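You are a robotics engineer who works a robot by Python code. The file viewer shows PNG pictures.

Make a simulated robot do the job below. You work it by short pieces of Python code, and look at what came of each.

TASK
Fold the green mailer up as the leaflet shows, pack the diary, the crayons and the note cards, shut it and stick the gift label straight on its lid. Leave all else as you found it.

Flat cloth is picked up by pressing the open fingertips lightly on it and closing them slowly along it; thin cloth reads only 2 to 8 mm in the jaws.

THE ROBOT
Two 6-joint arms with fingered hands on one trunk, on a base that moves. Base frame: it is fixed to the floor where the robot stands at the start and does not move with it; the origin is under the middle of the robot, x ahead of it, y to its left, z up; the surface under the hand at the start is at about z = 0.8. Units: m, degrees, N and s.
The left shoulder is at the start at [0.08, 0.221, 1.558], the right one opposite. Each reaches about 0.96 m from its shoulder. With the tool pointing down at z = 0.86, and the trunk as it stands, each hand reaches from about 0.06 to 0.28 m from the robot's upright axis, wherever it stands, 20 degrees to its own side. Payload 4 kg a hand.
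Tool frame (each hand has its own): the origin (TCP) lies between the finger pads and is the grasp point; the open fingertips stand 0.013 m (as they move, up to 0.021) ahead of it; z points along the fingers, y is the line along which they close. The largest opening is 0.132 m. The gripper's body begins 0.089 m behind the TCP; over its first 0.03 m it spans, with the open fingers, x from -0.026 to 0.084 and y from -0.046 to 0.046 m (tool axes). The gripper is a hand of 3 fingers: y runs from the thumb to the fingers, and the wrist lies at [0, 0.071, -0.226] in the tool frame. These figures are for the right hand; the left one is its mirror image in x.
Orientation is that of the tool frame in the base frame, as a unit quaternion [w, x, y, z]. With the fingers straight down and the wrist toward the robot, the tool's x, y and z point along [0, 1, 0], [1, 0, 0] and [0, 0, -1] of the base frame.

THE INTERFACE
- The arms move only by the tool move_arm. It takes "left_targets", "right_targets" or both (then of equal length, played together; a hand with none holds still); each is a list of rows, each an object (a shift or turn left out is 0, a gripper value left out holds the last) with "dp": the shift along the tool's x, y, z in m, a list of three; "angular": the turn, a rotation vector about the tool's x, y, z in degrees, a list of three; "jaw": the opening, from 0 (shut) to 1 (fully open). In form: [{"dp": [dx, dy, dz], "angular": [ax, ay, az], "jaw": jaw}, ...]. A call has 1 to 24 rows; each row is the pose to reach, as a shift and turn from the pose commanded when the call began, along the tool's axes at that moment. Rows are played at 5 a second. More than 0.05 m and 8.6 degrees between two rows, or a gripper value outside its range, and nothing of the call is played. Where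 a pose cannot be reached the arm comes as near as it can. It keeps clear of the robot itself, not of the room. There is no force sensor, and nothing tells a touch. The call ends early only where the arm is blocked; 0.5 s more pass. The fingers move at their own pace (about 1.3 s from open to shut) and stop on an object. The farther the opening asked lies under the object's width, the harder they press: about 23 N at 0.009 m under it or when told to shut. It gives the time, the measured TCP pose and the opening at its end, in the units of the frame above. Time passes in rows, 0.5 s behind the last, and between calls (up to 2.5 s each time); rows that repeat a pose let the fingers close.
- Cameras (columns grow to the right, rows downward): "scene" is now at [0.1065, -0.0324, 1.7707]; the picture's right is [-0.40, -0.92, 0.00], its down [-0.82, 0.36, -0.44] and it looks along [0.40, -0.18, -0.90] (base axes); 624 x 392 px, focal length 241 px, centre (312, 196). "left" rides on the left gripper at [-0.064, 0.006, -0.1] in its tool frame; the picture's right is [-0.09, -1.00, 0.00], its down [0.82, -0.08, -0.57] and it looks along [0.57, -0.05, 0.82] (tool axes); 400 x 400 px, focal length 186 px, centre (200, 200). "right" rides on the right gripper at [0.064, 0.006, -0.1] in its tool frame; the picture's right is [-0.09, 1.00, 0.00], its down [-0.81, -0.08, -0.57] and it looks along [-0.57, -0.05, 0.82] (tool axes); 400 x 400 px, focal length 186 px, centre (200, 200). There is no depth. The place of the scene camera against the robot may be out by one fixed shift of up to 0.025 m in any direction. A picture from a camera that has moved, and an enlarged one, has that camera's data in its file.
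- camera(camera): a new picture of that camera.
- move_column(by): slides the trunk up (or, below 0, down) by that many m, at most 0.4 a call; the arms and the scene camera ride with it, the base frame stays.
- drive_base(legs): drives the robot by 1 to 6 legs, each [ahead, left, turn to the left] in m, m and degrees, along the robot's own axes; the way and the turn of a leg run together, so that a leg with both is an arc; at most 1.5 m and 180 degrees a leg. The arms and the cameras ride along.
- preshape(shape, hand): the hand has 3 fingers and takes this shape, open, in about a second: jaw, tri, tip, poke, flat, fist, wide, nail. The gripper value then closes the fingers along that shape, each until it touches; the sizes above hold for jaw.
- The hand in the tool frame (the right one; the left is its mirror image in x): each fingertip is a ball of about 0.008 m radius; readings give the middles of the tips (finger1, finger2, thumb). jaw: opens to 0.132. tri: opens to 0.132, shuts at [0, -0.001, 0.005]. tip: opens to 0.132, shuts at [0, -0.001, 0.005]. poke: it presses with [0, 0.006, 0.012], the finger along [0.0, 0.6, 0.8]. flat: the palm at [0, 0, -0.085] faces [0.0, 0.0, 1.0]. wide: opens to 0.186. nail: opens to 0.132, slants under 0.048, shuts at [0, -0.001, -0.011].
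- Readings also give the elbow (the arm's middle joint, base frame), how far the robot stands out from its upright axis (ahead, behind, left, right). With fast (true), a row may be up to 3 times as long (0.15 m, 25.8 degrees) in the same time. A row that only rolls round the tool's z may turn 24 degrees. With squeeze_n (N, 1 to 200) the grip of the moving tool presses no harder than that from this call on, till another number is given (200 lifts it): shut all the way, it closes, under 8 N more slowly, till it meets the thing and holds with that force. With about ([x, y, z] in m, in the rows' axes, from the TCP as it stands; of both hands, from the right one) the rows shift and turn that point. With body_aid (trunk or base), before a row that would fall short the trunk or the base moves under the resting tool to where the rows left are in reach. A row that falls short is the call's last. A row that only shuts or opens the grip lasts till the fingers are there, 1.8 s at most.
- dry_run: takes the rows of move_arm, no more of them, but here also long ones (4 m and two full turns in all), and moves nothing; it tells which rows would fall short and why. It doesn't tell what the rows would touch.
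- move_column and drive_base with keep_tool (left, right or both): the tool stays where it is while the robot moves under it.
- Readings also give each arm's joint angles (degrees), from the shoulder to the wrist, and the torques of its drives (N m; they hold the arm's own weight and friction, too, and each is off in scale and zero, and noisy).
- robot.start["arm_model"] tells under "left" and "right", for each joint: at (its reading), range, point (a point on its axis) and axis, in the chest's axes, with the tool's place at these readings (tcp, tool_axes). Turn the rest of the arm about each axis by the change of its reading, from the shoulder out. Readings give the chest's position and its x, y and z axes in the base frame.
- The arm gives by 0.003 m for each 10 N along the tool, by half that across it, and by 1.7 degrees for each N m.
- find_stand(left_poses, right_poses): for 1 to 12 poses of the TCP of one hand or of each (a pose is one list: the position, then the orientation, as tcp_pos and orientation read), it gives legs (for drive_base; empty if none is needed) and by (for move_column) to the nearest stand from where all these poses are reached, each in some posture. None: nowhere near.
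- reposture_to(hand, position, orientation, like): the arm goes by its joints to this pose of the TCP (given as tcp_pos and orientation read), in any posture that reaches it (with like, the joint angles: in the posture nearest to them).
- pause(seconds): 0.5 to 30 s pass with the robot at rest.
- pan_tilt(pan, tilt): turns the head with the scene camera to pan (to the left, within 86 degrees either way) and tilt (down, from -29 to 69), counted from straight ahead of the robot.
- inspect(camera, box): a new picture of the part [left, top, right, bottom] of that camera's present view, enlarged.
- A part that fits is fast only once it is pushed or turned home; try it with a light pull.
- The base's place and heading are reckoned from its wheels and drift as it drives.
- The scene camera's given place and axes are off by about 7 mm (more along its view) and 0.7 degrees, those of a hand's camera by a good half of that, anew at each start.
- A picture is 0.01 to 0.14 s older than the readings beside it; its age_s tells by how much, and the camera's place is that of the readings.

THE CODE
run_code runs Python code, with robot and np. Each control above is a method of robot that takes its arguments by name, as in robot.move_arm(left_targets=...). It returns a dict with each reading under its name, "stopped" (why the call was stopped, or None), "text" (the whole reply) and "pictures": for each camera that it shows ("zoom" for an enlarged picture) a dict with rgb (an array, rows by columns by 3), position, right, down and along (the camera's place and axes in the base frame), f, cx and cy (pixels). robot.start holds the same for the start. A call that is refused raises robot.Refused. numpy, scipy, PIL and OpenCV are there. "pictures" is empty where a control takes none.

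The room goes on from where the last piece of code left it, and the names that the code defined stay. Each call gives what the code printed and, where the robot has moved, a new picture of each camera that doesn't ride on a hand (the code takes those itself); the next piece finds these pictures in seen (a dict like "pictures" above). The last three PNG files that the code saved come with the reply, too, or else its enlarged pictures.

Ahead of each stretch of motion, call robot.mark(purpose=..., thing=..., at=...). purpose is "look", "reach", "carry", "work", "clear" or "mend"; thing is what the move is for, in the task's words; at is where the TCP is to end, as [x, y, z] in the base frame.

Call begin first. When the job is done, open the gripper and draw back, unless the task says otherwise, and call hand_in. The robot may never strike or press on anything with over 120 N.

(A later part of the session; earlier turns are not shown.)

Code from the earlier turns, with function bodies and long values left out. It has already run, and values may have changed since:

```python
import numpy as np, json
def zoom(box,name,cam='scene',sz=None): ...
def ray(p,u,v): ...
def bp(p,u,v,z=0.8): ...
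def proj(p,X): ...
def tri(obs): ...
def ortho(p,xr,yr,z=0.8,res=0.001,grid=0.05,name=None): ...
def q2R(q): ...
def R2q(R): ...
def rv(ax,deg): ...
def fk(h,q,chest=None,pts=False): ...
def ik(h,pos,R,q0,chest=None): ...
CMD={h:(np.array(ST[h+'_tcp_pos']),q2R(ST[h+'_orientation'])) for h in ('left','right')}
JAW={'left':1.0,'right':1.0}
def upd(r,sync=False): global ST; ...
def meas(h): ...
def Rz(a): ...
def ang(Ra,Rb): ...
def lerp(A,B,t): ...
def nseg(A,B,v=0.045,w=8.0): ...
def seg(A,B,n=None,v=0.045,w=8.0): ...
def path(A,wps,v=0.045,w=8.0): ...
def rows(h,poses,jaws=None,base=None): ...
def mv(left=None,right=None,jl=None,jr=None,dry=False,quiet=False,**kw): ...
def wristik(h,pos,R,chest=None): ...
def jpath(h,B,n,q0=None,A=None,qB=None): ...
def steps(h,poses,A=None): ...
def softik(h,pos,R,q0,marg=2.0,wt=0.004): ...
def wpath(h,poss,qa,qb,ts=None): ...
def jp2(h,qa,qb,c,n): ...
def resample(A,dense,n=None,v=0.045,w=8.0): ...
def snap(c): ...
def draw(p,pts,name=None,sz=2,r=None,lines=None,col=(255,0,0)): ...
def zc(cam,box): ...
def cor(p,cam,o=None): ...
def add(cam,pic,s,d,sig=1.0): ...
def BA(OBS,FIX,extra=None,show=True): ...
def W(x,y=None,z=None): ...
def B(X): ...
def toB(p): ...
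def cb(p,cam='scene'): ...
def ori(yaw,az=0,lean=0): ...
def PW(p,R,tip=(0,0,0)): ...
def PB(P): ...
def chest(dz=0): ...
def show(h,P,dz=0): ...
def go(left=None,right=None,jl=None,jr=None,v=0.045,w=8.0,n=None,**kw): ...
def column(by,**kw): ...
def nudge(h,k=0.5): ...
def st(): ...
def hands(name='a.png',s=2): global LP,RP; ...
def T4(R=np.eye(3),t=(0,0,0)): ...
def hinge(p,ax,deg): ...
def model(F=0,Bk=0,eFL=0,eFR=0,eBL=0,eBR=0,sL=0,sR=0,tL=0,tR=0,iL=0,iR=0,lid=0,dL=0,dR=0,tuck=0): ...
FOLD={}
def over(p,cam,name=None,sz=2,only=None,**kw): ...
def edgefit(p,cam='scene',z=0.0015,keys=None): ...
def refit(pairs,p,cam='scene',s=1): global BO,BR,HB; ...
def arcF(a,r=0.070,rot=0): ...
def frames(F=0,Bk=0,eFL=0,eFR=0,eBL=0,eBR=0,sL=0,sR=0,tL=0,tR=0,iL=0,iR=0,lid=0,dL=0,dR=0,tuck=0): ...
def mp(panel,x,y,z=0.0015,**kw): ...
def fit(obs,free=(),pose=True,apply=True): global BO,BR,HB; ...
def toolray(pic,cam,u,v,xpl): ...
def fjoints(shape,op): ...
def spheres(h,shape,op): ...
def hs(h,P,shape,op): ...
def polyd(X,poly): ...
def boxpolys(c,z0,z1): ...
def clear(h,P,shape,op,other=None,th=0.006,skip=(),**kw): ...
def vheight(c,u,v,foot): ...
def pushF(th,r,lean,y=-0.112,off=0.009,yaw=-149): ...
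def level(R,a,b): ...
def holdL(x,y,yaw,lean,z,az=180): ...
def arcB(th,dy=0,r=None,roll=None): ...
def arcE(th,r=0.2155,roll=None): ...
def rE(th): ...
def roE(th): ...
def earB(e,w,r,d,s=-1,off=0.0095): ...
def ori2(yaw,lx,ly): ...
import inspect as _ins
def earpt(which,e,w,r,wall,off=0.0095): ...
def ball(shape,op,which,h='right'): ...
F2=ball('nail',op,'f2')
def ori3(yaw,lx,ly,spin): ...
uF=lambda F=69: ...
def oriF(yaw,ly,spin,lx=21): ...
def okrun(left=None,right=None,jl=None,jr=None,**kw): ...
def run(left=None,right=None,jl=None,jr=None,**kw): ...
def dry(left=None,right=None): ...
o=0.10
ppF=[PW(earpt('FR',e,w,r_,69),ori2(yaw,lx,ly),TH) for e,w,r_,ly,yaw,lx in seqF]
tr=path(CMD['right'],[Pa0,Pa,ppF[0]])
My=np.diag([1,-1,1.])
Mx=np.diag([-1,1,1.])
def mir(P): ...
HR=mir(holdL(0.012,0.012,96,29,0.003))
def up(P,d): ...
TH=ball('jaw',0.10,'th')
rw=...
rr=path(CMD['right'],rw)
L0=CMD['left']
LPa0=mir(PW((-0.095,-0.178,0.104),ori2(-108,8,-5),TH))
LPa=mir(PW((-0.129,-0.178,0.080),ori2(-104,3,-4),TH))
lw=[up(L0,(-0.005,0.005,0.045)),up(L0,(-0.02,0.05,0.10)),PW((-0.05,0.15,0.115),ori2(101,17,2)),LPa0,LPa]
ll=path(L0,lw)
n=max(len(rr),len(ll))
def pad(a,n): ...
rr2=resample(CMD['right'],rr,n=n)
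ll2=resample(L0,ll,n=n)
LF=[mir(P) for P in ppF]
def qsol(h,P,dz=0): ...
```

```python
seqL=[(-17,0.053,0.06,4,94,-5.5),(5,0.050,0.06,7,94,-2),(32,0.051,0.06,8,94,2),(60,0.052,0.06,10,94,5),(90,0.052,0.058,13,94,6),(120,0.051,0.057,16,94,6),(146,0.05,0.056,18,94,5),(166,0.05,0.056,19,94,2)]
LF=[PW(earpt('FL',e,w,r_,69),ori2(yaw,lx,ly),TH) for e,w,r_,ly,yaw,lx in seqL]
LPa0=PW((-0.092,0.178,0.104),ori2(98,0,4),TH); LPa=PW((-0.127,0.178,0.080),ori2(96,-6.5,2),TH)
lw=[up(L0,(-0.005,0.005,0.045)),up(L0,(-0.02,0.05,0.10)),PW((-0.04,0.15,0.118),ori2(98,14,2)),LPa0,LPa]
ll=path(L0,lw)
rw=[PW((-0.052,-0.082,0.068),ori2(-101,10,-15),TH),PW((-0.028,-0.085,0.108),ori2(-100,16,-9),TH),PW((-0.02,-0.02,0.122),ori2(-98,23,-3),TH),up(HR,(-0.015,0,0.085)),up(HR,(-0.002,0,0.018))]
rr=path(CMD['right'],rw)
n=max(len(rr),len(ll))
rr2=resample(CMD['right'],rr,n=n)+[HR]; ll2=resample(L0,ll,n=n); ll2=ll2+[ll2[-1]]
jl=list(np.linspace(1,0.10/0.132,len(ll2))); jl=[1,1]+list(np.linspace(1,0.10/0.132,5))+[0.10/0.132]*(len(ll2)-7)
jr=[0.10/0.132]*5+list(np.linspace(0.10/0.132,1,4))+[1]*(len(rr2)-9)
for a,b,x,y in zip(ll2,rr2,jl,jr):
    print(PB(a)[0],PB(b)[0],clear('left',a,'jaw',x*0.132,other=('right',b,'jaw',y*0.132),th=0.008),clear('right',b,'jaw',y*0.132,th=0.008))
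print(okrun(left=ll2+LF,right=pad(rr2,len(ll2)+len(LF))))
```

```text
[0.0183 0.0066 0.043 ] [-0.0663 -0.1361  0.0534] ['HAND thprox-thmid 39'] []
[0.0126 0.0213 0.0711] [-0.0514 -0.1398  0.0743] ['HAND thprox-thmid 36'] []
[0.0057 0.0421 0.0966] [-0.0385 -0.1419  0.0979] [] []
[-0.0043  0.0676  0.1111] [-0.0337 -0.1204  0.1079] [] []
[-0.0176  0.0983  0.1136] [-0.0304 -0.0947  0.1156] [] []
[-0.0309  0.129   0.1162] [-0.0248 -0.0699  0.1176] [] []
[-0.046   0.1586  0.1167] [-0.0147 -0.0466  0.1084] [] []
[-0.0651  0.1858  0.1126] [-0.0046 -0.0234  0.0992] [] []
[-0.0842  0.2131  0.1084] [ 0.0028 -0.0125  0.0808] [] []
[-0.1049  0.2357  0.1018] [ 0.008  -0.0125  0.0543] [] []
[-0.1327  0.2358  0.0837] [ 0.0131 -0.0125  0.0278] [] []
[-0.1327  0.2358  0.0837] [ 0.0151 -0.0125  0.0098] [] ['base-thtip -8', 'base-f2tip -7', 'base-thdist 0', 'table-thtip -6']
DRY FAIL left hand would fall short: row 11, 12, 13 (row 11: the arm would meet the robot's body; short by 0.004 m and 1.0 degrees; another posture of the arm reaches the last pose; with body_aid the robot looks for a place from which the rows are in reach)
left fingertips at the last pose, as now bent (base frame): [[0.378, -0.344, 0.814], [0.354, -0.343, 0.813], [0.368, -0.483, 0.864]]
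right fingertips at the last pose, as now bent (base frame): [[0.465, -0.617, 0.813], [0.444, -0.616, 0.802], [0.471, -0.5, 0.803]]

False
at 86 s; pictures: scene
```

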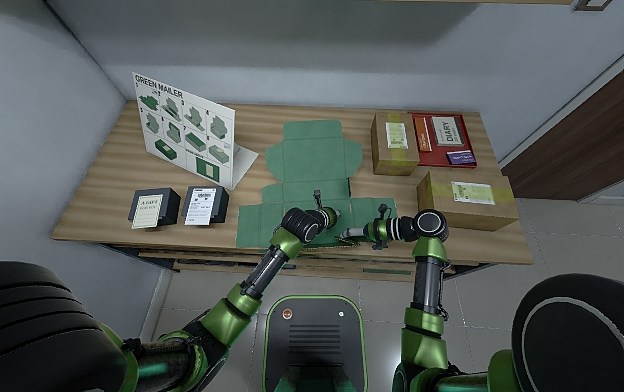

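```python
def tryL(LPa0,LPa,seqL):
    LF=[PW(earpt('FL',e,w,r_,69),ori2(yaw,lx,ly),TH) for e,w,r_,ly,yaw,lx in seqL]
    lw=[up(L0,(-0.005,0.005,0.045)),up(L0,(-0.02,0.05,0.10)),PW((-0.04,0.16,0.118),ori2(98,14,2)),LPa0,LPa]
    ll=path(L0,lw); ll2=resample(L0,ll,n=11); ll2=ll2+[ll2[-1]]
    for P in [LPa0,LPa]+LF[:3]: print(np.round(qsol('left',P),1),clear('left',P,'jaw',0.10,th=0.008))
    print(okrun(left=ll2+LF,right=pad(rr2,len(ll2)+len(LF))))
    return ll2,LF
seqL=[(-13,0.050,0.066,7,92,-6),(7,0.050,0.062,8,92,-3),(32,0.051,0.06,9,93,1),(60,0.052,0.06,11,94,4),(90,0.052,0.058,14,94,5),(120,0.051,0.057,17,94,4),(146,0.05,0.056,19,94,2),(166,0.05,0.056,20,94,-1)]
ll2,LF=tryL(PW((-0.092,0.195,0.098),ori2(96,0,4),TH),PW((-0.122,0.198,0.070),ori2(93,-5,4),TH),seqL)
```

```text
[  23.4  -19.     0.   130.2   47.8 -115.    96.1] []
Traceback (most recent call last):
  File "code101", line 9, in <module>
    ll2,LF=tryL(PW((-0.092,0.195,0.098),ori2(96,0,4),TH),PW((-0.122,0.198,0.070),ori2(93,-5,4),TH),seqL)
           ~~~~^^^^^^^^^^^^^^^^^^^^^^^^^^^^^^^^^^^^^^^^^^^^^^^^^^^^^^^^^^^^^^^^^^^^^^^^^^^^^^^^^^^^^^^^^
  File "code101", line 5, in tryL
    for P in [LPa0,LPa]+LF[:3]: print(np.round(qsol('left',P),1),clear('left',P,'jaw',0.10,th=0.008))
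                                      ~~~~~~~~^^^^^^^^^^^^^^^^^^
TypeError: unsupported operand type(s) for *: 'NoneType' and 'float'
at 86 s; pictures: none, as the robot has not moved
```

```python
def tryL(LPa0,LPa,seqL):
    LF=[PW(earpt('FL',e,w,r_,69),ori2(yaw,lx,ly),TH) for e,w,r_,ly,yaw,lx in seqL]
    lw=[up(L0,(-0.005,0.005,0.045)),up(L0,(-0.02,0.05,0.10)),PW((-0.03,0.16,0.118),ori2(88,18,2)),LPa0,LPa]
    ll=path(L0,lw); ll2=resample(L0,ll,n=11); ll2=ll2+[ll2[-1]]
    for P,e in zip([LPa0,LPa]+LF,[-7,-7]+[s[0] for s in seqL]):
        q=qsol('left',P); print(None if q is None else np.round(q,1),clear('left',P,'jaw',0.10,other=('right',HR,'jaw',0.132),th=0.008,eFL=max(e,-7)))
    print(okrun(left=ll2+LF,right=pad(rr2,len(ll2)+len(LF))))
    return ll2,LF
seqL=[(-16,0.052,0.06,4,74,5),(5,0.050,0.06,6,74,8),(32,0.051,0.06,8,76,10),(60,0.052,0.06,10,78,11),(90,0.052,0.058,13,80,11),(120,0.051,0.057,16,81,10),(146,0.05,0.056,18,82,8),(166,0.05,0.056,19,82,5)]
ll2,LF=tryL(PW((-0.095,0.178,0.102),ori2(78,10,2),TH),PW((-0.128,0.178,0.080),ori2(75,6,1),TH),seqL)
```

```text
None []
None []
[  18.9  -22.1    0.   123.1   42.7 -115.    70.3] ['eFL-thmid 5', 'eFL-thdist 6']
None ['eFL-thdist -3', 'eFL-thmid -1', 'eFL-thtip 2']
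[  21.1  -17.3    0.   120.7   48.  -114.1   69.8] ['eFL-thdist -1', 'eFL-thtip 2', 'eFL-thmid 3']
[  18.3  -15.5    0.   119.7   50.8 -111.    73.8] ['eFL-thdist 1', 'eFL-thtip 2', 'eFL-thmid 5']
[  14.5  -15.     0.   118.3   53.9 -106.6   77.7] ['eFL-thtip 2', 'eFL-thdist 3', 'eFL-thmid 7']
[  10.6  -15.8    0.   116.9   56.5 -102.4   80.2] ['eFL-thtip 1', 'eFL-thdist 4', 'eFL-thmid 8']
[  7.8 -17.4   0.  116.1  58.1 -99.3  82.3] ['eFL-thtip 1', 'eFL-thdist 4', 'eFL-thmid 8']
[  6.2 -18.4   0.  115.3  59.  -98.6  84.3] ['eFL-thtip 1', 'eFL-thdist 4', 'eFL-thmid 8', 'HAND thmid-block 38']
DRY FAIL left hand would fall short: row 10, 11, 12, 13 (row 10: joint 5 at its end (1 is at the shoulder); short by 0.004 m and 1.0 degrees; another posture of the arm reaches the last pose; with body_aid the robot looks for a place from which the rows are in reach)
left fingertips at the last pose, as now bent (base frame): [[0.407, -0.349, 0.817], [0.384, -0.343, 0.814], [0.364, -0.483, 0.863]]
right fingertips at the last pose, as now bent (base frame): [[0.465, -0.617, 0.813], [0.444, -0.616, 0.802], [0.471, -0.5, 0.803]]

False
at 86 s; pictures: scene
```

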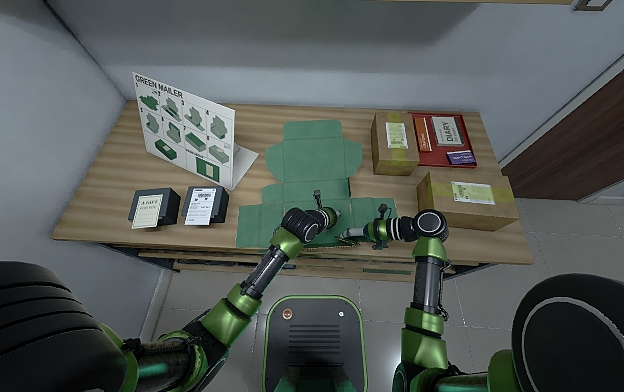

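```python
from scipy.optimize import minimize
def fastq(h,P,q0,dz=0):
    return ik(h,P[0],P[1],q0,chest(dz)) 
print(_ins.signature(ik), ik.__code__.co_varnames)
import time
t=time.time(); q=qsol('left',LF[3]); print(time.time()-t)
best=[]
for p in [(-0.128,0.178,0.080)]:
  for yaw in (85,95,105,120,135,150):
    for lx in (-24,-18,-12,-6,0):
      for ly in (-5,5,15,25):
        P=PW(p,ori2(yaw,lx,ly),TH); q=qsol('left',P)
        if q is not None: best.append((min(q[1]+22.3,(115+q[5])/2),yaw,lx,ly,np.round(q).tolist()))
best.sort(reverse=True)
for b in best[:12]: print(b)
```

```text
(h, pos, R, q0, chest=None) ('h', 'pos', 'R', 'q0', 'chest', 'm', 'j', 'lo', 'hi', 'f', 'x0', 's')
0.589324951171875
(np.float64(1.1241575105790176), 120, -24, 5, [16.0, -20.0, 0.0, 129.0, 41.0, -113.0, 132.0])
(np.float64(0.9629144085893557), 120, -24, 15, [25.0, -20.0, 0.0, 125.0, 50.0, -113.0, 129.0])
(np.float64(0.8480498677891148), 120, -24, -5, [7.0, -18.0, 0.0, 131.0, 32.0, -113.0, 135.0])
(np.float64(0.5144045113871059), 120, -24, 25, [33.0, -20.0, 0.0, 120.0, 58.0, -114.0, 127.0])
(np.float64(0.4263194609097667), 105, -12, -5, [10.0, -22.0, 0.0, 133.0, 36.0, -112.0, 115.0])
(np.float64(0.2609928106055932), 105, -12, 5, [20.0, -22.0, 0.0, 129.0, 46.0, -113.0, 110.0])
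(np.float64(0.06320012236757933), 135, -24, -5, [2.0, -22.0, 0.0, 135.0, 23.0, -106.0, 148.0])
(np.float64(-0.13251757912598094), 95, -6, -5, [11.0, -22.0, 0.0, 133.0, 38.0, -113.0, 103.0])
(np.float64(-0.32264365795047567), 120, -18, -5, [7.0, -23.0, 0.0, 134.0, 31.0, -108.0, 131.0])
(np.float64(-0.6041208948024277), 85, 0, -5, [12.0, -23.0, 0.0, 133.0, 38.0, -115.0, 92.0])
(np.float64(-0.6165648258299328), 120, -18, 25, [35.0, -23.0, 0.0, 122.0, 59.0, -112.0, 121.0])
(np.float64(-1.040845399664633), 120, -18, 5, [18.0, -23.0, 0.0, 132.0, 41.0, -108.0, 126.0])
at 86 s; pictures: none, as the robot has not moved
```

```python
for dz in (0.07,0.10):
  print('dz',dz)
  for p,yaw,lx,ly in [((-0.095,0.178,0.102),92,0,3),((-0.128,0.178,0.080),90,-5,3),(earpt('FL',-16,0.052,0.06,69),90,-4,4),(earpt('FL',5,0.05,0.06,69),90,-1,6),(earpt('FL',60,0.052,0.06,69),90,6,10),(earpt('FL',166,0.05,0.056,69),88,2,19)]:
    q=qsol('left',PW(p,ori2(yaw,lx,ly),TH),dz); print(None if q is None else np.round(q))
  print('back ear',qsol('left',mir(PW((0.134,-0.212,0.01),ori2(-92,20,-23),F2)),dz))
  Pc=PW((0,-0.098,0.04),ori2(0,0,-55)); s=wristik('right',Pc[0],Pc[1],chest(dz)); print('clamp',np.round(s))
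  Pc=PW((0,0.27,0.01),ori2(90,0,10)); s=wristik('left',Pc[0],Pc[1],chest(dz)); print('side',np.round(s))
  print('hold',qsol('right',HR,dz))
```

```text
dz 0.07
[  19.  -21.    0.  121.   44. -107.   88.]
[  19.  -22.    0.  118.   42. -109.   86.]
[  20.  -22.    0.  111.   42. -104.   80.]
[  22.  -20.    0.  109.   44. -104.   77.]
[  19.  -17.    0.  109.   50. -100.   77.]
[  7. -18.   0. 103.  59. -90.  81.]
back ear [ 14.2679  10.1885   0.      65.5735  65.8793 -83.7931  56.1213]
clamp []
side [[  24.   -2.    0.   87.   47. -102.   72.]
 [  24.   -2.    0.   87. -133.  102. -108.]]
hold [-28.2044 -12.1367   0.      94.6798  29.5712 -45.0394  94.9311]
dz 0.1
[  19.  -21.    0.  116.   43. -103.   84.]
[  19.  -22.    0.  113.   41. -105.   82.]
[  20.  -21.    0.  105.   41. -100.   77.]
[  22.  -19.    0.  104.   43. -101.   74.]
[ 19. -16.   0. 103.  49. -96.  73.]
[  7. -17.   0.  97.  59. -88.  77.]
back ear [ 14.2742  12.5985   0.      56.8536  66.6368 -81.2555  50.2938]
clamp []
side [[  24.   -1.    0.   80.   46.  -98.   69.]
 [  24.   -1.    0.   80. -134.   98. -111.]]
hold [-28.2166 -10.8462   0.      88.329   32.3692 -40.692   91.1199]
at 86 s; pictures: none, as the robot has not moved
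```

```python
def allsol(h,P,dz):
    return [np.round(q).astype(int)[[0,1,3,4,5,6]].tolist() for q in wristik(h,P[0],P[1],chest(dz)) if q[5]<0]
for h,s in (('right',-1),('left',1)):
  for yaw in (0,180):
    for lam in (45,60,75):
      for zz in (0,12):
        R=Rz(s*zz)@ori2(yaw,0,s*lam)
        P=PW((0,s*0.098,0.04),R)
        print(h,yaw,lam,zz,[allsol(h,P,dz) for dz in (-0.13,0,0.07)])
```

```text
right 0 45 0 [[], [], []]
right 0 45 12 [[], [], []]
right 0 60 0 [[], [], []]
right 0 60 12 [[], [], []]
right 0 75 0 [[], [], []]
right 0 75 12 [[], [], []]
right 180 45 0 [[[10, -10, 124, 44, -77, -171]], [[10, -12, 105, 50, -62, 171]], [[10, -10, 91, 56, -55, 160]]]
right 180 45 12 [[[8, -15, 129, 35, -68, -161]], [], [[8, -16, 96, 52, -43, 170]]]
right 180 60 0 [[], [[17, -10, 94, 68, -66, 164]], [[17, -6, 79, 73, -62, 152]]]
right 180 60 12 [[[16, -17, 122, 55, -64, -169]], [[16, -16, 100, 66, -54, 169]], [[16, -13, 85, 75, -50, 155]]]
right 180 75 0 [[], [[20, -6, 81, 83, -71, 159]], [[20, 0, 62, 87, -70, 145]]]
right 180 75 12 [[], [[20, -13, 88, 85, -59, 160]], [[20, -8, 70, 93, -59, 145]]]
left 0 45 0 [[], [], []]
left 0 45 12 [[], [], []]
left 0 60 0 [[], [], []]
left 0 60 12 [[], [], []]
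left 0 75 0 [[], [], []]
left 0 75 12 [[], [], []]
left 180 45 0 [[[4, -15, 129, 36, -69, -162]], [], [[4, -16, 96, 52, -44, 169]]]
left 180 45 12 [[[0, -20, 133, 24, -60, -149]], [[0, -22, 113, 32, -40, -162]], []]
left 180 60 0 [[[12, -17, 122, 55, -66, -169]], [[12, -16, 100, 66, -55, 169]], [[12, -13, 85, 75, -51, 155]]]
left 180 60 12 [[[9, -23, 127, 47, -53, -160]], [], [[9, -19, 90, 77, -37, 158]]]
left 180 75 0 [[], [[17, -13, 88, 85, -60, 160]], [[17, -8, 70, 92, -60, 145]]]
left 180 75 12 [[], [[14, -20, 93, 89, -47, 159]], [[14, -14, 76, 101, -48, 142]]]
at 86 s; pictures: none, as the robot has not moved
```

```python
relF=[PW(earpt('FR',e,w,r_,69),ori2(yaw,lx,ly),TH) for e,w,r_,ly,yaw,lx in [(140,0.053,0.056,-17,-101,10),(112,0.056,0.057,-13,-100,14),(86,0.060,0.058,-10,-99,18)]]
robot.mark(purpose='clear',thing='right front ear',at=[float(v) for v in relF[-1][0]+np.array([0,0,0.07])])
r=run(right=relF)
column(0.07)
CMD['left']=meas('left'); CMD['right']=meas('right')
st()
hands('/tmp/h.png')
over(RP,'right','/tmp/ro.png',sz=2)
over(LP,'left','/tmp/lo.png',sz=2)
```

```text
right pos [ 0.3797 -0.7334  0.8716] err [0.0013 0.001  0.0007] angerr 0.1 open 0.0988 q [23.1, -19.0, 0.0, 121.6, 55.8, -101.5, 77.3]
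left [-0.0015  0.0004 -0.0006]
right [ 0.0013 -0.0004 -0.0005]
left B [0.0205 0.0033 0.0792] tips [[-0.0123, 0.0734, 0.0049], [0.0118, 0.0729, 0.0068], [0.0002, -0.0751, 0.0037]] tq [-0.8, 4.94, -1.39, 9.41, 0.02, 0.52, 0.12]
right B [-0.0553 -0.1944  0.1394] tips [[0.0127, 0.0577, 0.0051], [-0.0126, 0.0583, 0.0057], [0.0001, -0.0594, 0.0039]] tq [1.59, 3.35, -2.71, 9.12, 0.53, 0.03, 0.0]
at 88 s; pictures: scene, h.png, ro.png, lo.png
```

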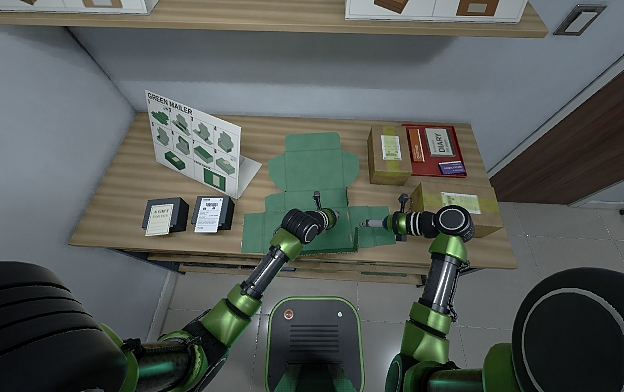

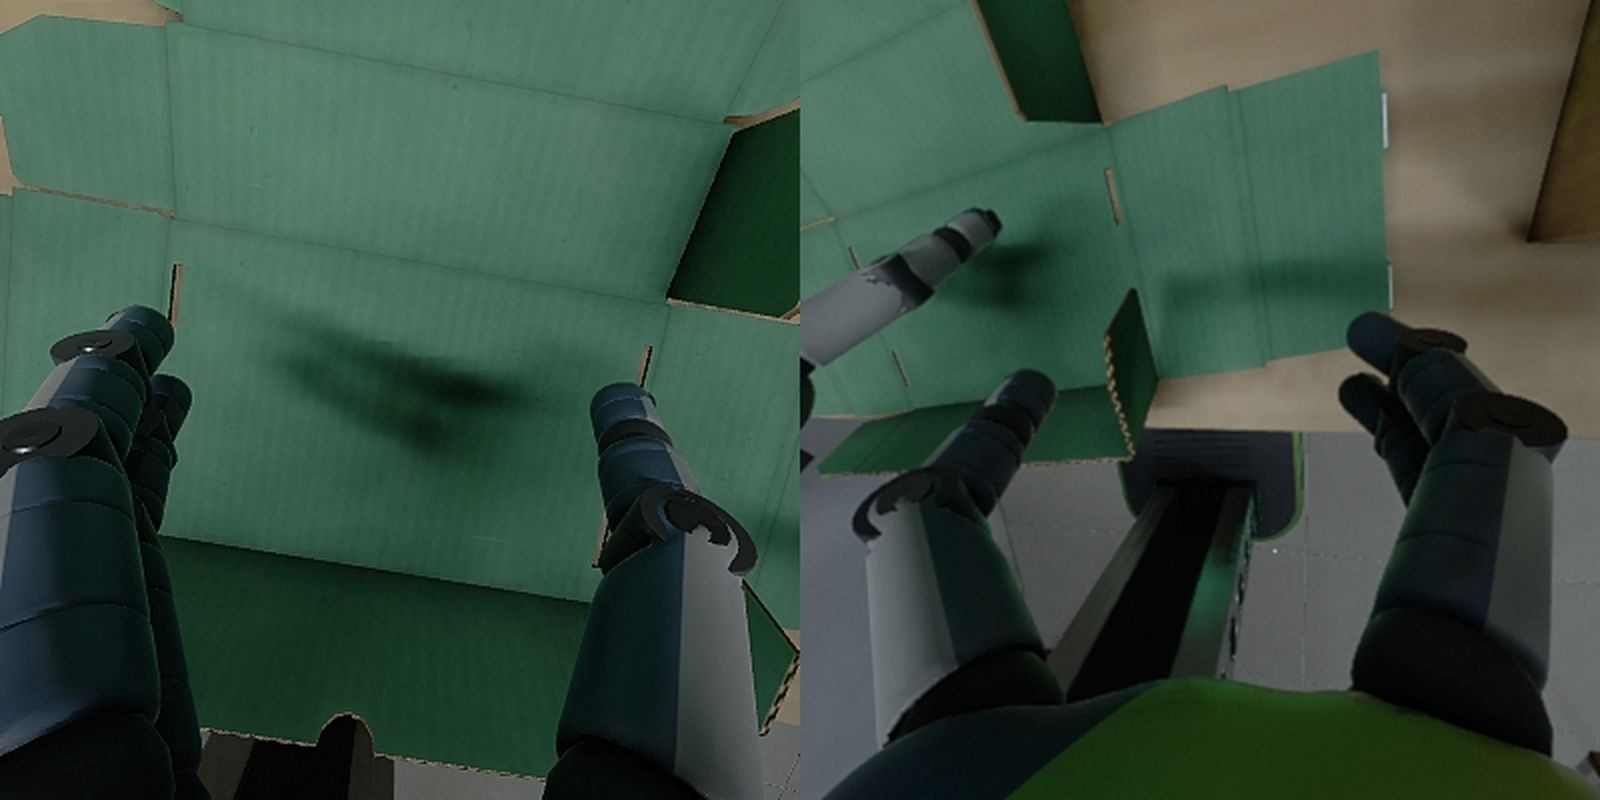

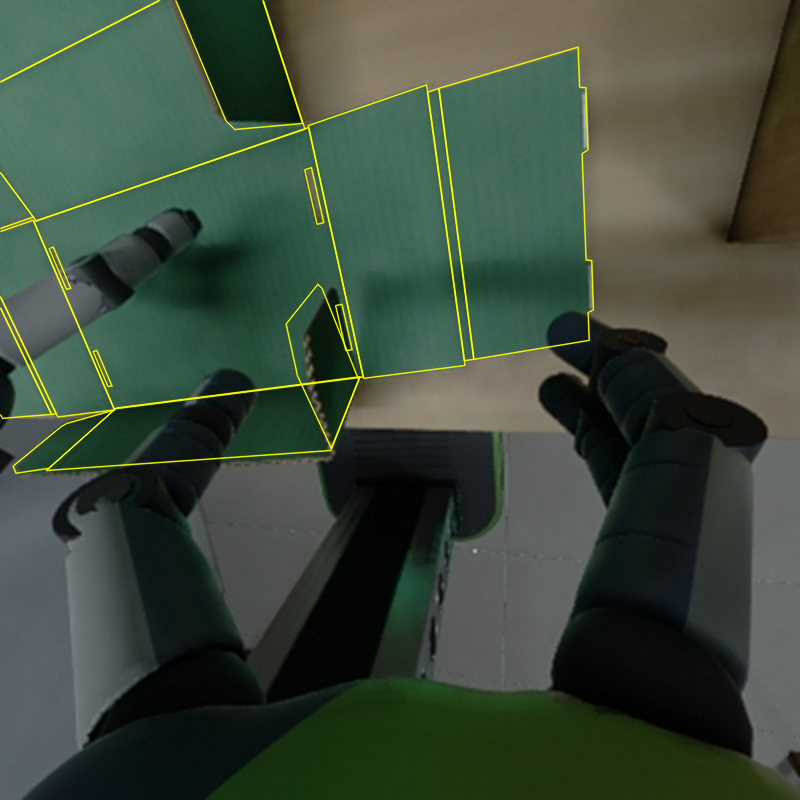

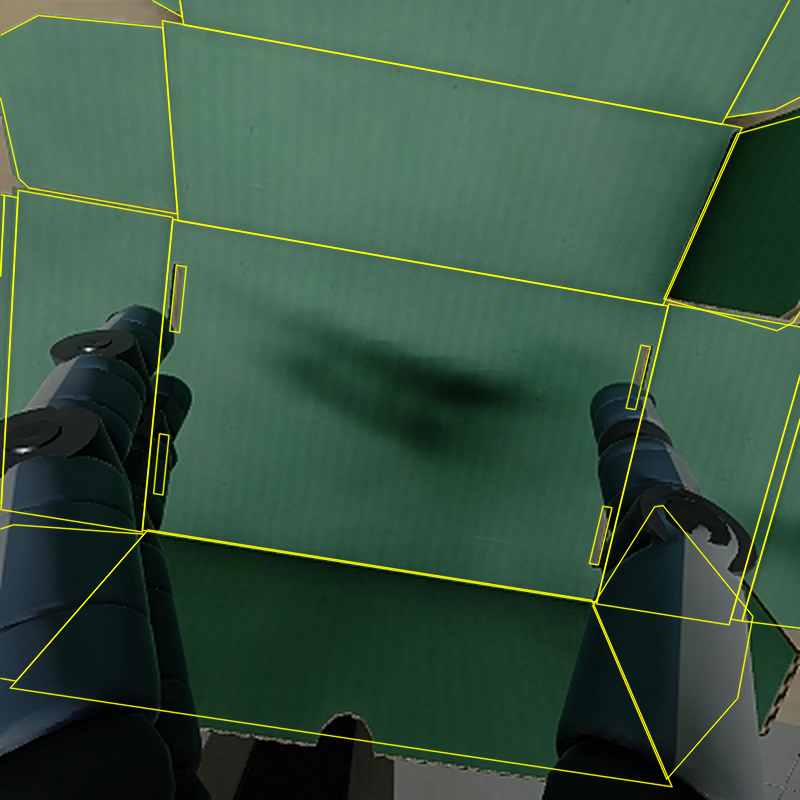

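```python
fit([(RP,'right',2,[('front',-0.1567,-0.1233,333,459),('eFR',-0.139,-0.2,307,338),('eFR',-0.088,-0.2,333,288),('eBR',0.088,-0.2,218,108),('iR',0.0765,-0.281,578,50),('sR',0.0825,-0.202,426,86),('sR',-0.0825,-0.202,464,367)]),
     (LP,'left',2,[('back',0.1567,-0.1233,738,128),('back',0.0815,0.1233,176,217),('eBL',0.139,0.2,0,33),('eBL',0.151,0.1755,38,15)])],free=('F','eFR','eBR','Bk'))
F0=FOLD['F']
seqL=[(-18,0.052,0.06,4,88,-5),(5,0.050,0.06,6,88,-2),(32,0.051,0.06,8,89,3),(60,0.052,0.06,10,90,6),(90,0.052,0.058,13,90,7),(120,0.051,0.057,16,90,6),(146,0.05,0.056,18,89,4),(170,0.05,0.056,19,88,1)]
LF=[PW(earpt('FL',e,w,r_,F0),ori2(yaw,lx,ly),TH) for e,w,r_,ly,yaw,lx in seqL]
LPa0=PW((-0.095,0.178,0.100),ori2(90,0,3),TH); LPa=PW((-0.132,0.180,0.078),ori2(87,-7,3),TH)
L0=CMD['left']
ll=path(L0,[up(L0,(-0.02,0.06,0.035)),PW((-0.04,0.17,0.118),ori2(94,14,2)),LPa0,LPa])
HR=mir(holdL(0.012,0.012,96,29,0.003))
rr=path(CMD['right'],[PW((-0.02,-0.02,0.125),ori2(-98,25,-3),TH),up(HR,(-0.015,0,0.085)),up(HR,(-0.002,0,0.018))])
n=max(len(rr),len(ll))
rr2=resample(CMD['right'],rr,n=n)+[HR]; ll2=resample(L0,ll,n=n)+[LF[0]]
jl=list(np.linspace(1,0.10/0.132,5))+[0.10/0.132]*(len(ll2)-5)
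jr=[0.10/0.132]*3+list(np.linspace(0.10/0.132,1,4))+[1]*(len(rr2)-7)
for a,b,x,y in zip(ll2,rr2,jl,jr):
    print(PB(a)[0],PB(b)[0],clear('left',a,'jaw',x*0.132,other=('right',b,'jaw',y*0.132),th=0.008),clear('right',b,'jaw',y*0.132,th=0.008))
print(okrun(left=ll2+LF[1:],right=pad(rr2,len(ll2)+len(LF)-1)))
```

```text
shift [ 0.0014  0.0009 -0.4424] {'F': np.float64(63.3), 'eFR': np.float64(80.4), 'eBR': np.float64(96.2), 'Bk': np.float64(15.6)} res mm [-0.4 -0.6  0.1  0.4 -0.1 -0.1  0.7  1.7 -0.6 -0.4 -0.1 -0.4 -1.1 -1.2 -0.9  0.2  1.1 -0.9 -2.2  2.   3.6 -1.1]
BO [ 0.4455 -0.5423  0.801 ] -3.0912484064591537
[0.0081 0.0353 0.0983] [-0.0479 -0.1635  0.135 ] [] []
[-0.0033  0.0689  0.1144] [-0.0405 -0.1313  0.1307] [] []
[-0.0168  0.106   0.1157] [-0.0331 -0.099   0.1263] [] []
[-0.0303  0.1432  0.1171] [-0.024  -0.068   0.1192] [] []
[-0.0469  0.1783  0.116 ] [-0.0117 -0.0396  0.1067] [] []
[-0.0717  0.2082  0.1087] [ 0.0004 -0.0125  0.0934] [] []
[-0.097   0.2363  0.1006] [ 0.0067 -0.0125  0.0606] [] []
[-0.1287  0.2381  0.0796] [ 0.0131 -0.0125  0.0278] [] []
[-0.1274  0.2356  0.0358] [ 0.0151 -0.0125  0.0098] ['eFL-thmid -1', 'eFL-thdist -0'] ['base-thtip -8', 'base-f2tip -7', 'base-thdist 0', 'table-thtip -6']
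True
at 88 s; pictures: scene
```

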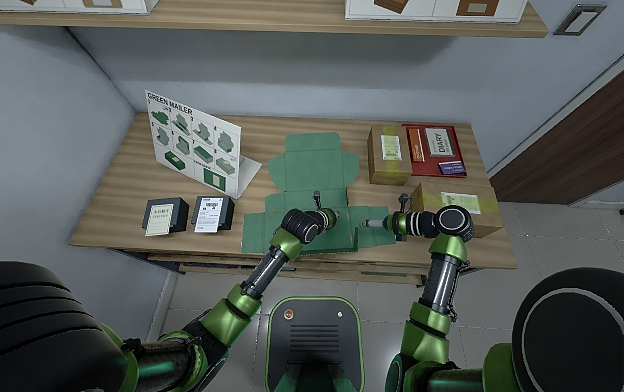

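```python
robot.mark(purpose='reach',thing='base and left front ear of the green mailer',at=[float(v) for v in LF[0][0]])
r=run(left=ll2,right=rr2,jl=jl,jr=jr)
st()
hands('/tmp/h0.png')
robot.mark(purpose='work',thing='fold in the left front ear',at=[float(v) for v in LF[-1][0]])
r=run(left=LF[1:])
st()
hands('/tmp/h.png')
over(LP,'left','/tmp/lo.png',sz=2,eFL=168)
```

```text
left pos [ 0.333  -0.3022  0.8364] err [ 0.0021 -0.002  -0.0004] angerr 0.3 open 0.0996 q [19.9, -20.8, 0.0, 109.0, 41.8, -105.1, 78.1]
right pos [ 0.4606 -0.5561  0.8186] err [ 0.0007 -0.0005  0.0078] angerr 0.6 open 0.131 q [-28.7, -12.7, 0.0, 96.1, 28.6, -44.5, 96.2]
left B [-0.1252  0.2337  0.0354] tips [[-0.0117, 0.058, 0.0054], [0.0116, 0.0584, 0.0053], [-0.0004, -0.0582, 0.0049]] tq [-0.88, 0.67, -1.3, 9.21, 0.68, -0.17, 0.02]
right B [ 0.0159 -0.013   0.0176] tips [[0.0119, 0.0743, 0.0057], [-0.0117, 0.0752, 0.0047], [-0.0002, -0.0751, 0.0037]] tq [0.54, 1.15, -3.22, 3.51, -0.3, -0.73, 0.41]
left pos [ 0.3681 -0.4143  0.8401] err [ 0.0004 -0.0026 -0.001 ] angerr 0.2 open 0.1002 q [6.1, -18.8, 0.0, 103.2, 59.0, -90.5, 81.1]
left B [-0.0841  0.1236  0.0391] tips [[-0.0117, 0.058, 0.0054], [0.0116, 0.0584, 0.0053], [0.0004, -0.0599, 0.0044]] tq [-0.72, 0.9, -2.03, 8.61, 0.81, -0.3, 0.11]
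right B [ 0.0158 -0.0133  0.0176] tips [[0.0119, 0.0743, 0.0057], [-0.0117, 0.0752, 0.0047], [-0.0001, -0.0764, 0.0035]] tq [0.51, 1.3, -2.66, 3.48, 0.06, -0.8, 0.3]
at 93 s; pictures: scene, h0.png, h.png, lo.png
```

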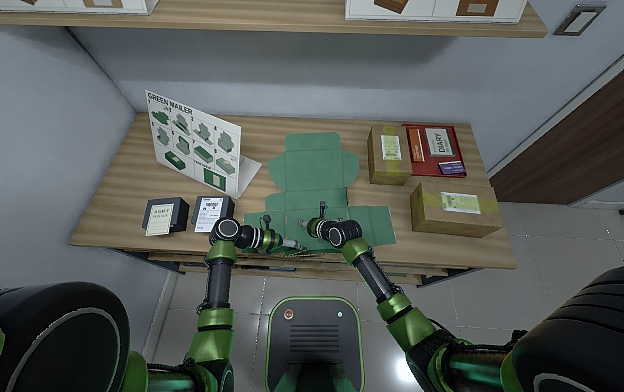

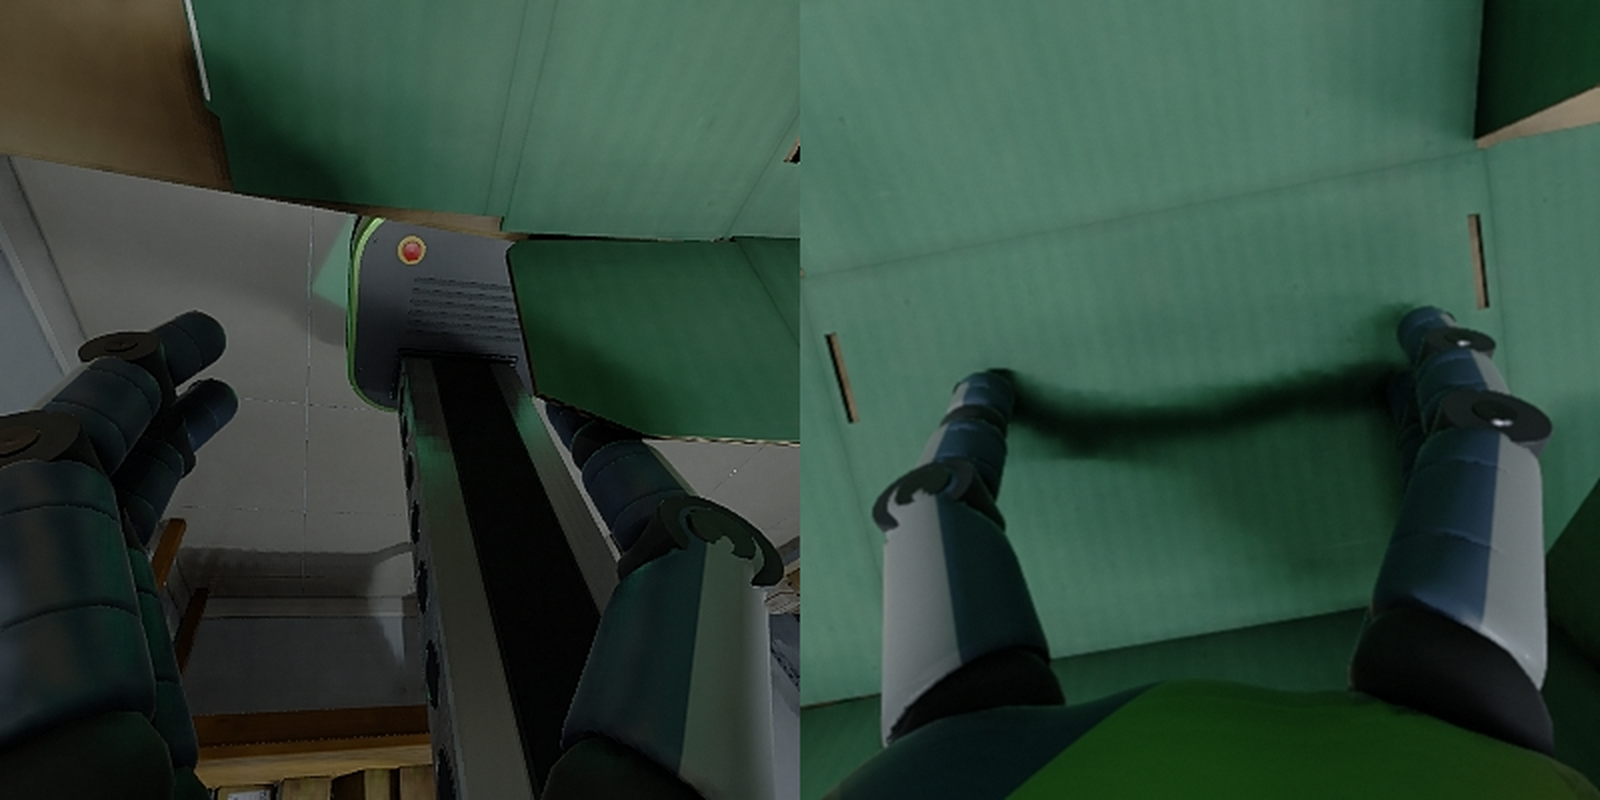

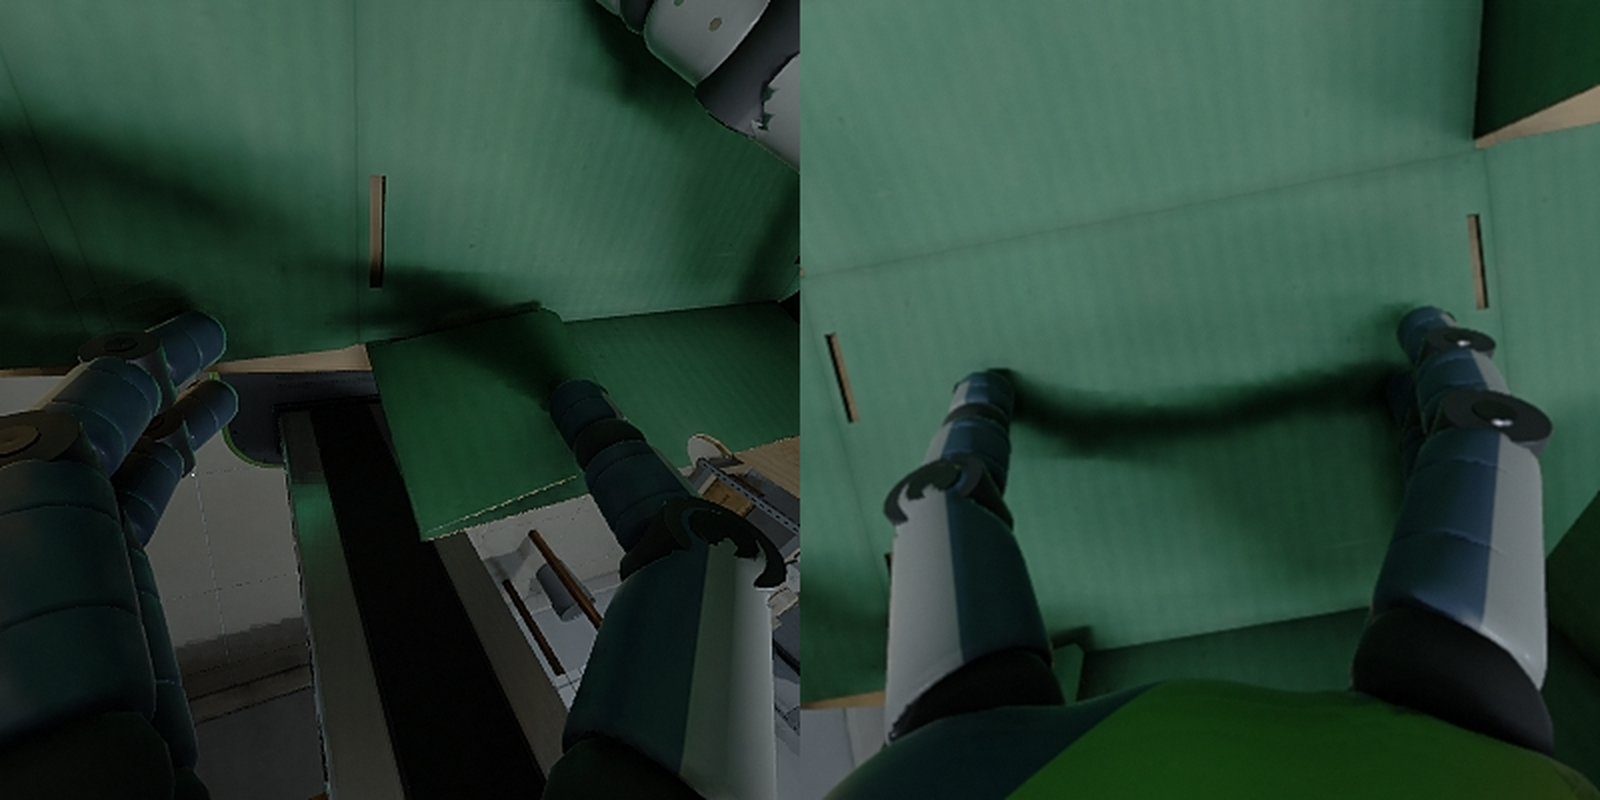

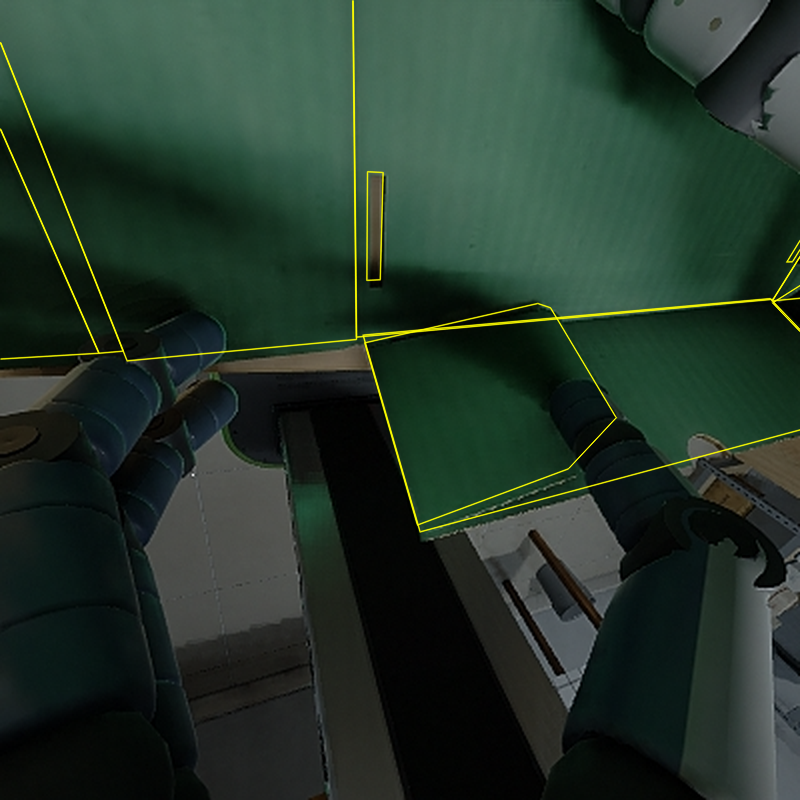

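```python
FOLD.update(F=62,eFL=85)
OR=('right',HR,'jaw',0.132)
relL=[PW(earpt('FL',e,w,r_,62),ori2(yaw,lx,ly),TH) for e,w,r_,ly,yaw,lx in [(140,0.052,0.056,17,89,6),(110,0.054,0.057,14,90,10),(80,0.056,0.060,12,90,14)]]
Pp=PW((0.0,0.165,0.085),ori2(91,17,14),TH)
pp=relL+path(relL[-1],[Pp])
op=0.044; F2L=ball('nail',op,'f2','left'); print(F2L)
Q1=PW((0.120,0.226,0.060),ori2(92,20,20),F2L); Q2=PW((0.135,0.216,0.026),ori2(92,20,23),F2L)
p2=path(Pp,[Q1,Q2])
for P in pp[2:]: print(PB(P)[0],clear('left',P,'jaw',0.132,other=OR,th=0.01))
j2=list(np.linspace(1,op/0.132,4)[1:])+[op/0.132]*(len(p2)-3)
for P,j in zip(p2,j2): print(PB(P)[0],clear('left',P,'nail' if j<0.4 else 'jaw',j*0.132,other=OR,th=0.01))
print(okrun(left=pp+p2))
```

```text
[ 0.012   0.03   -0.0104]
[-0.0553  0.2008  0.0705] ['eFL-thtip -8', 'eFL-thdist -6']
[-0.0268  0.2117  0.0732] ['eFL-thtip 4', 'eFL-thdist 8']
[0.0017 0.2225 0.0759] []
[0.0452 0.2132 0.0722] []
[0.0887 0.2039 0.0685] []
[0.1321 0.1947 0.0648] []
[0.1466 0.1847 0.0324] ['eBL-f2tip 10']
True
at 93 s; pictures: scene
```

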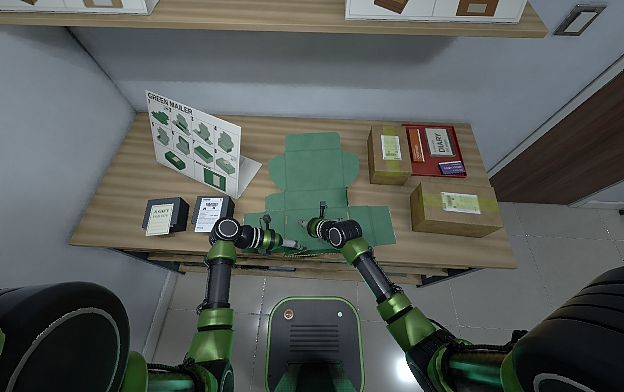

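```python
robot.mark(purpose='reach',thing='left back ear of the green mailer',at=[float(v) for v in Q2[0]])
r=run(left=pp)
hands('/tmp/h0.png'); LP0=LP
r=robot.preshape(shape='nail',hand='left'); upd(r); JAW['left']=1.0
r=run(left=p2,jl=j2)
st()
hands('/tmp/h.png')
over(LP0,'left','/tmp/lo0.png',sz=2)
over(LP,'left','/tmp/lo.png',sz=2)
```

```text
left pos [ 0.4579 -0.3165  0.8769] err [-0.0013  0.0037 -0.    ] angerr 0.4 open 0.0994 q [22.7, -13.3, 0.0, 105.4, 56.3, -97.0, 67.5]
left pos [ 0.6027 -0.3645  0.8349] err [0.0009 0.0012 0.0015] angerr 0.3 open 0.0524 q [15.2, 9.6, 0.0, 69.4, 65.8, -86.4, 58.1]
left B [0.1474 0.186  0.0339] tips [[-0.0121, 0.0317, -0.008], [0.0123, 0.0313, -0.0076], [0.0001, -0.0338, -0.0079]] tq [-0.5, 11.23, -1.68, 8.48, 0.95, -0.2, 0.02]
right B [ 0.0158 -0.0129  0.0179] tips [[0.0119, 0.0743, 0.0057], [-0.0123, 0.0735, 0.0057], [-0.0005, -0.0751, 0.0041]] tq [1.21, 2.14, -2.67, 3.16, -0.22, -0.53, 0.27]
at 97 s; pictures: scene, h.png, lo0.png, lo.png
```

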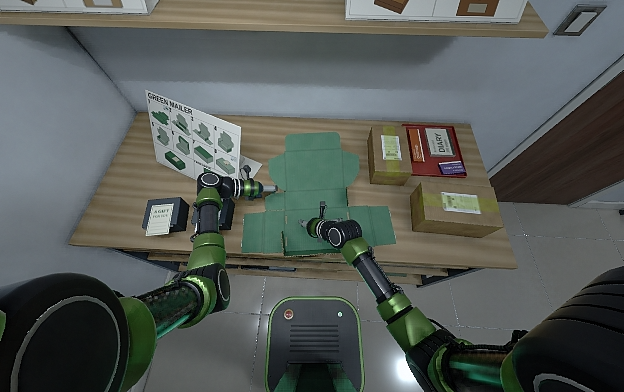

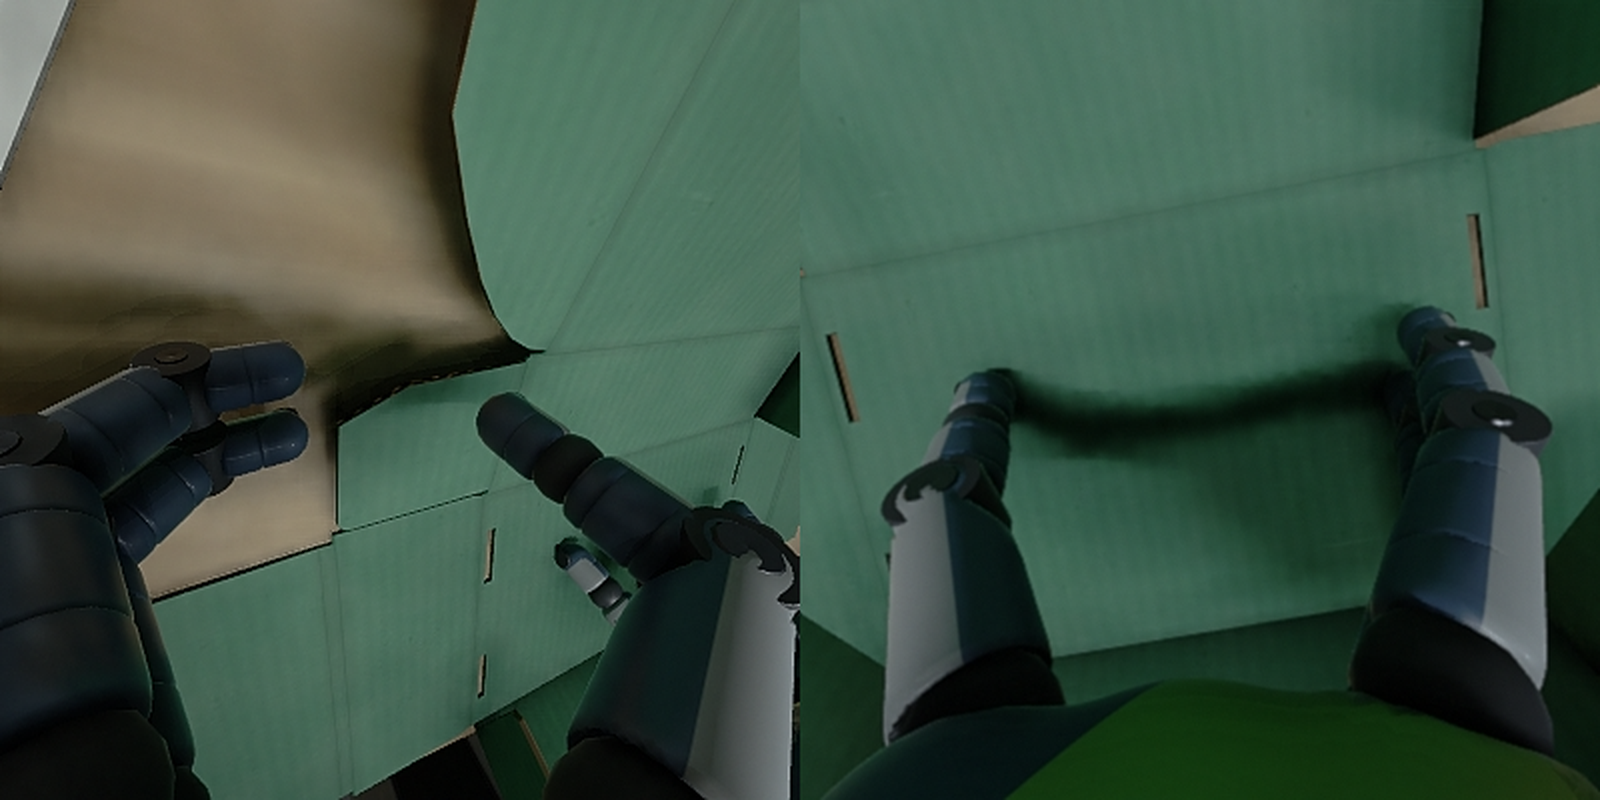

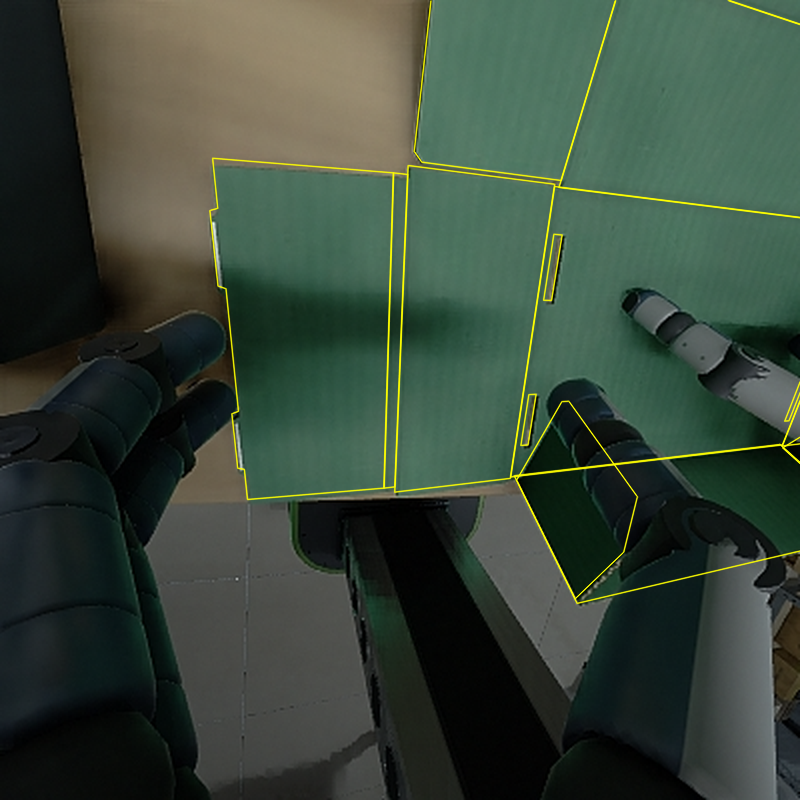

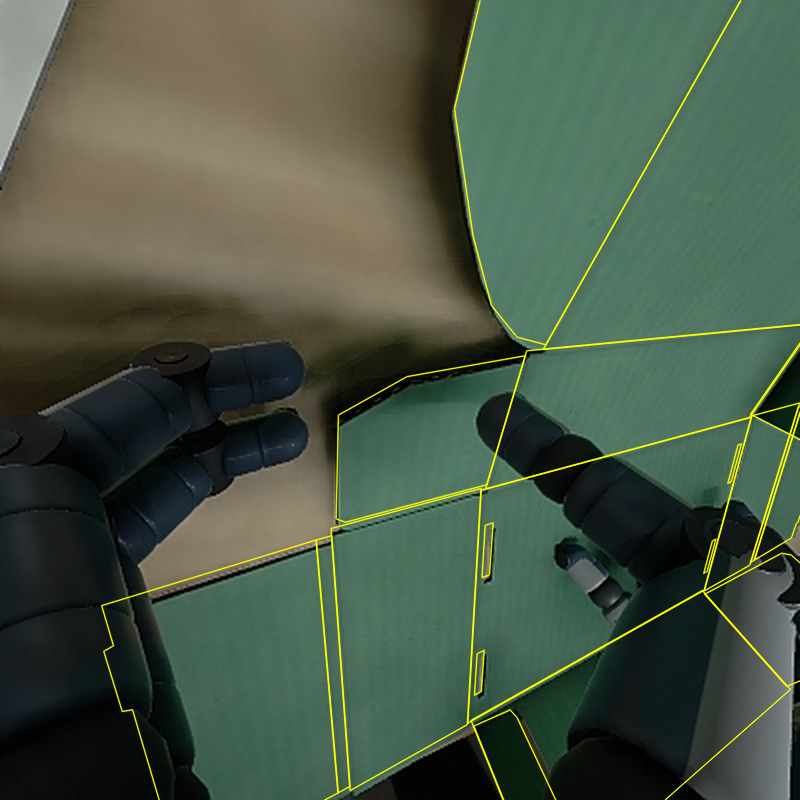

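```python
rr_=robot.camera(camera='left'); upd(rr_); print(rr_['left_opening'],rr_['left_fingertips'])
LP=rr_['pictures']['left']
FOLD.setdefault('eBL',0)
fit([(LP0,'left',2,[('iL',0.0765,0.281,214,166),('iL',-0.0765,0.281,247,497),('sL',0.0825,0.202,408,170),('sL',-0.0825,0.202,395,491),('base',0.027,0.1195,548,303),('base',-0.06,0.1195,525,448),('front',-0.1567,0.1233,578,603),('eFL',-0.151,0.1755,622,556)]),
     (LP,'left',2,[('eBL',0.139,0.2,339,425),('eBL',0.151,0.1755,408,387),('back',0.1567,0.1233,528,357),('sL',0.0825,0.202,331,533),('base',0.06,0.1195,491,528),('base',-0.027,0.1195,482,655),('eFL',-0.088,0.2,522,716)])],free=('F','eFL','eBL','Bk'))
over(LP,'left','/tmp/lo.png',sz=2)
```

```text
Traceback (most recent call last):
  File "code111", line 1, in <module>
    rr_=robot.camera(camera='left'); upd(rr_); print(rr_['left_opening'],rr_['left_fingertips'])
                                                     ~~~^^^^^^^^^^^^^^^^
KeyError: 'left_opening'
at 98 s; pictures: none, as the robot has not moved
```

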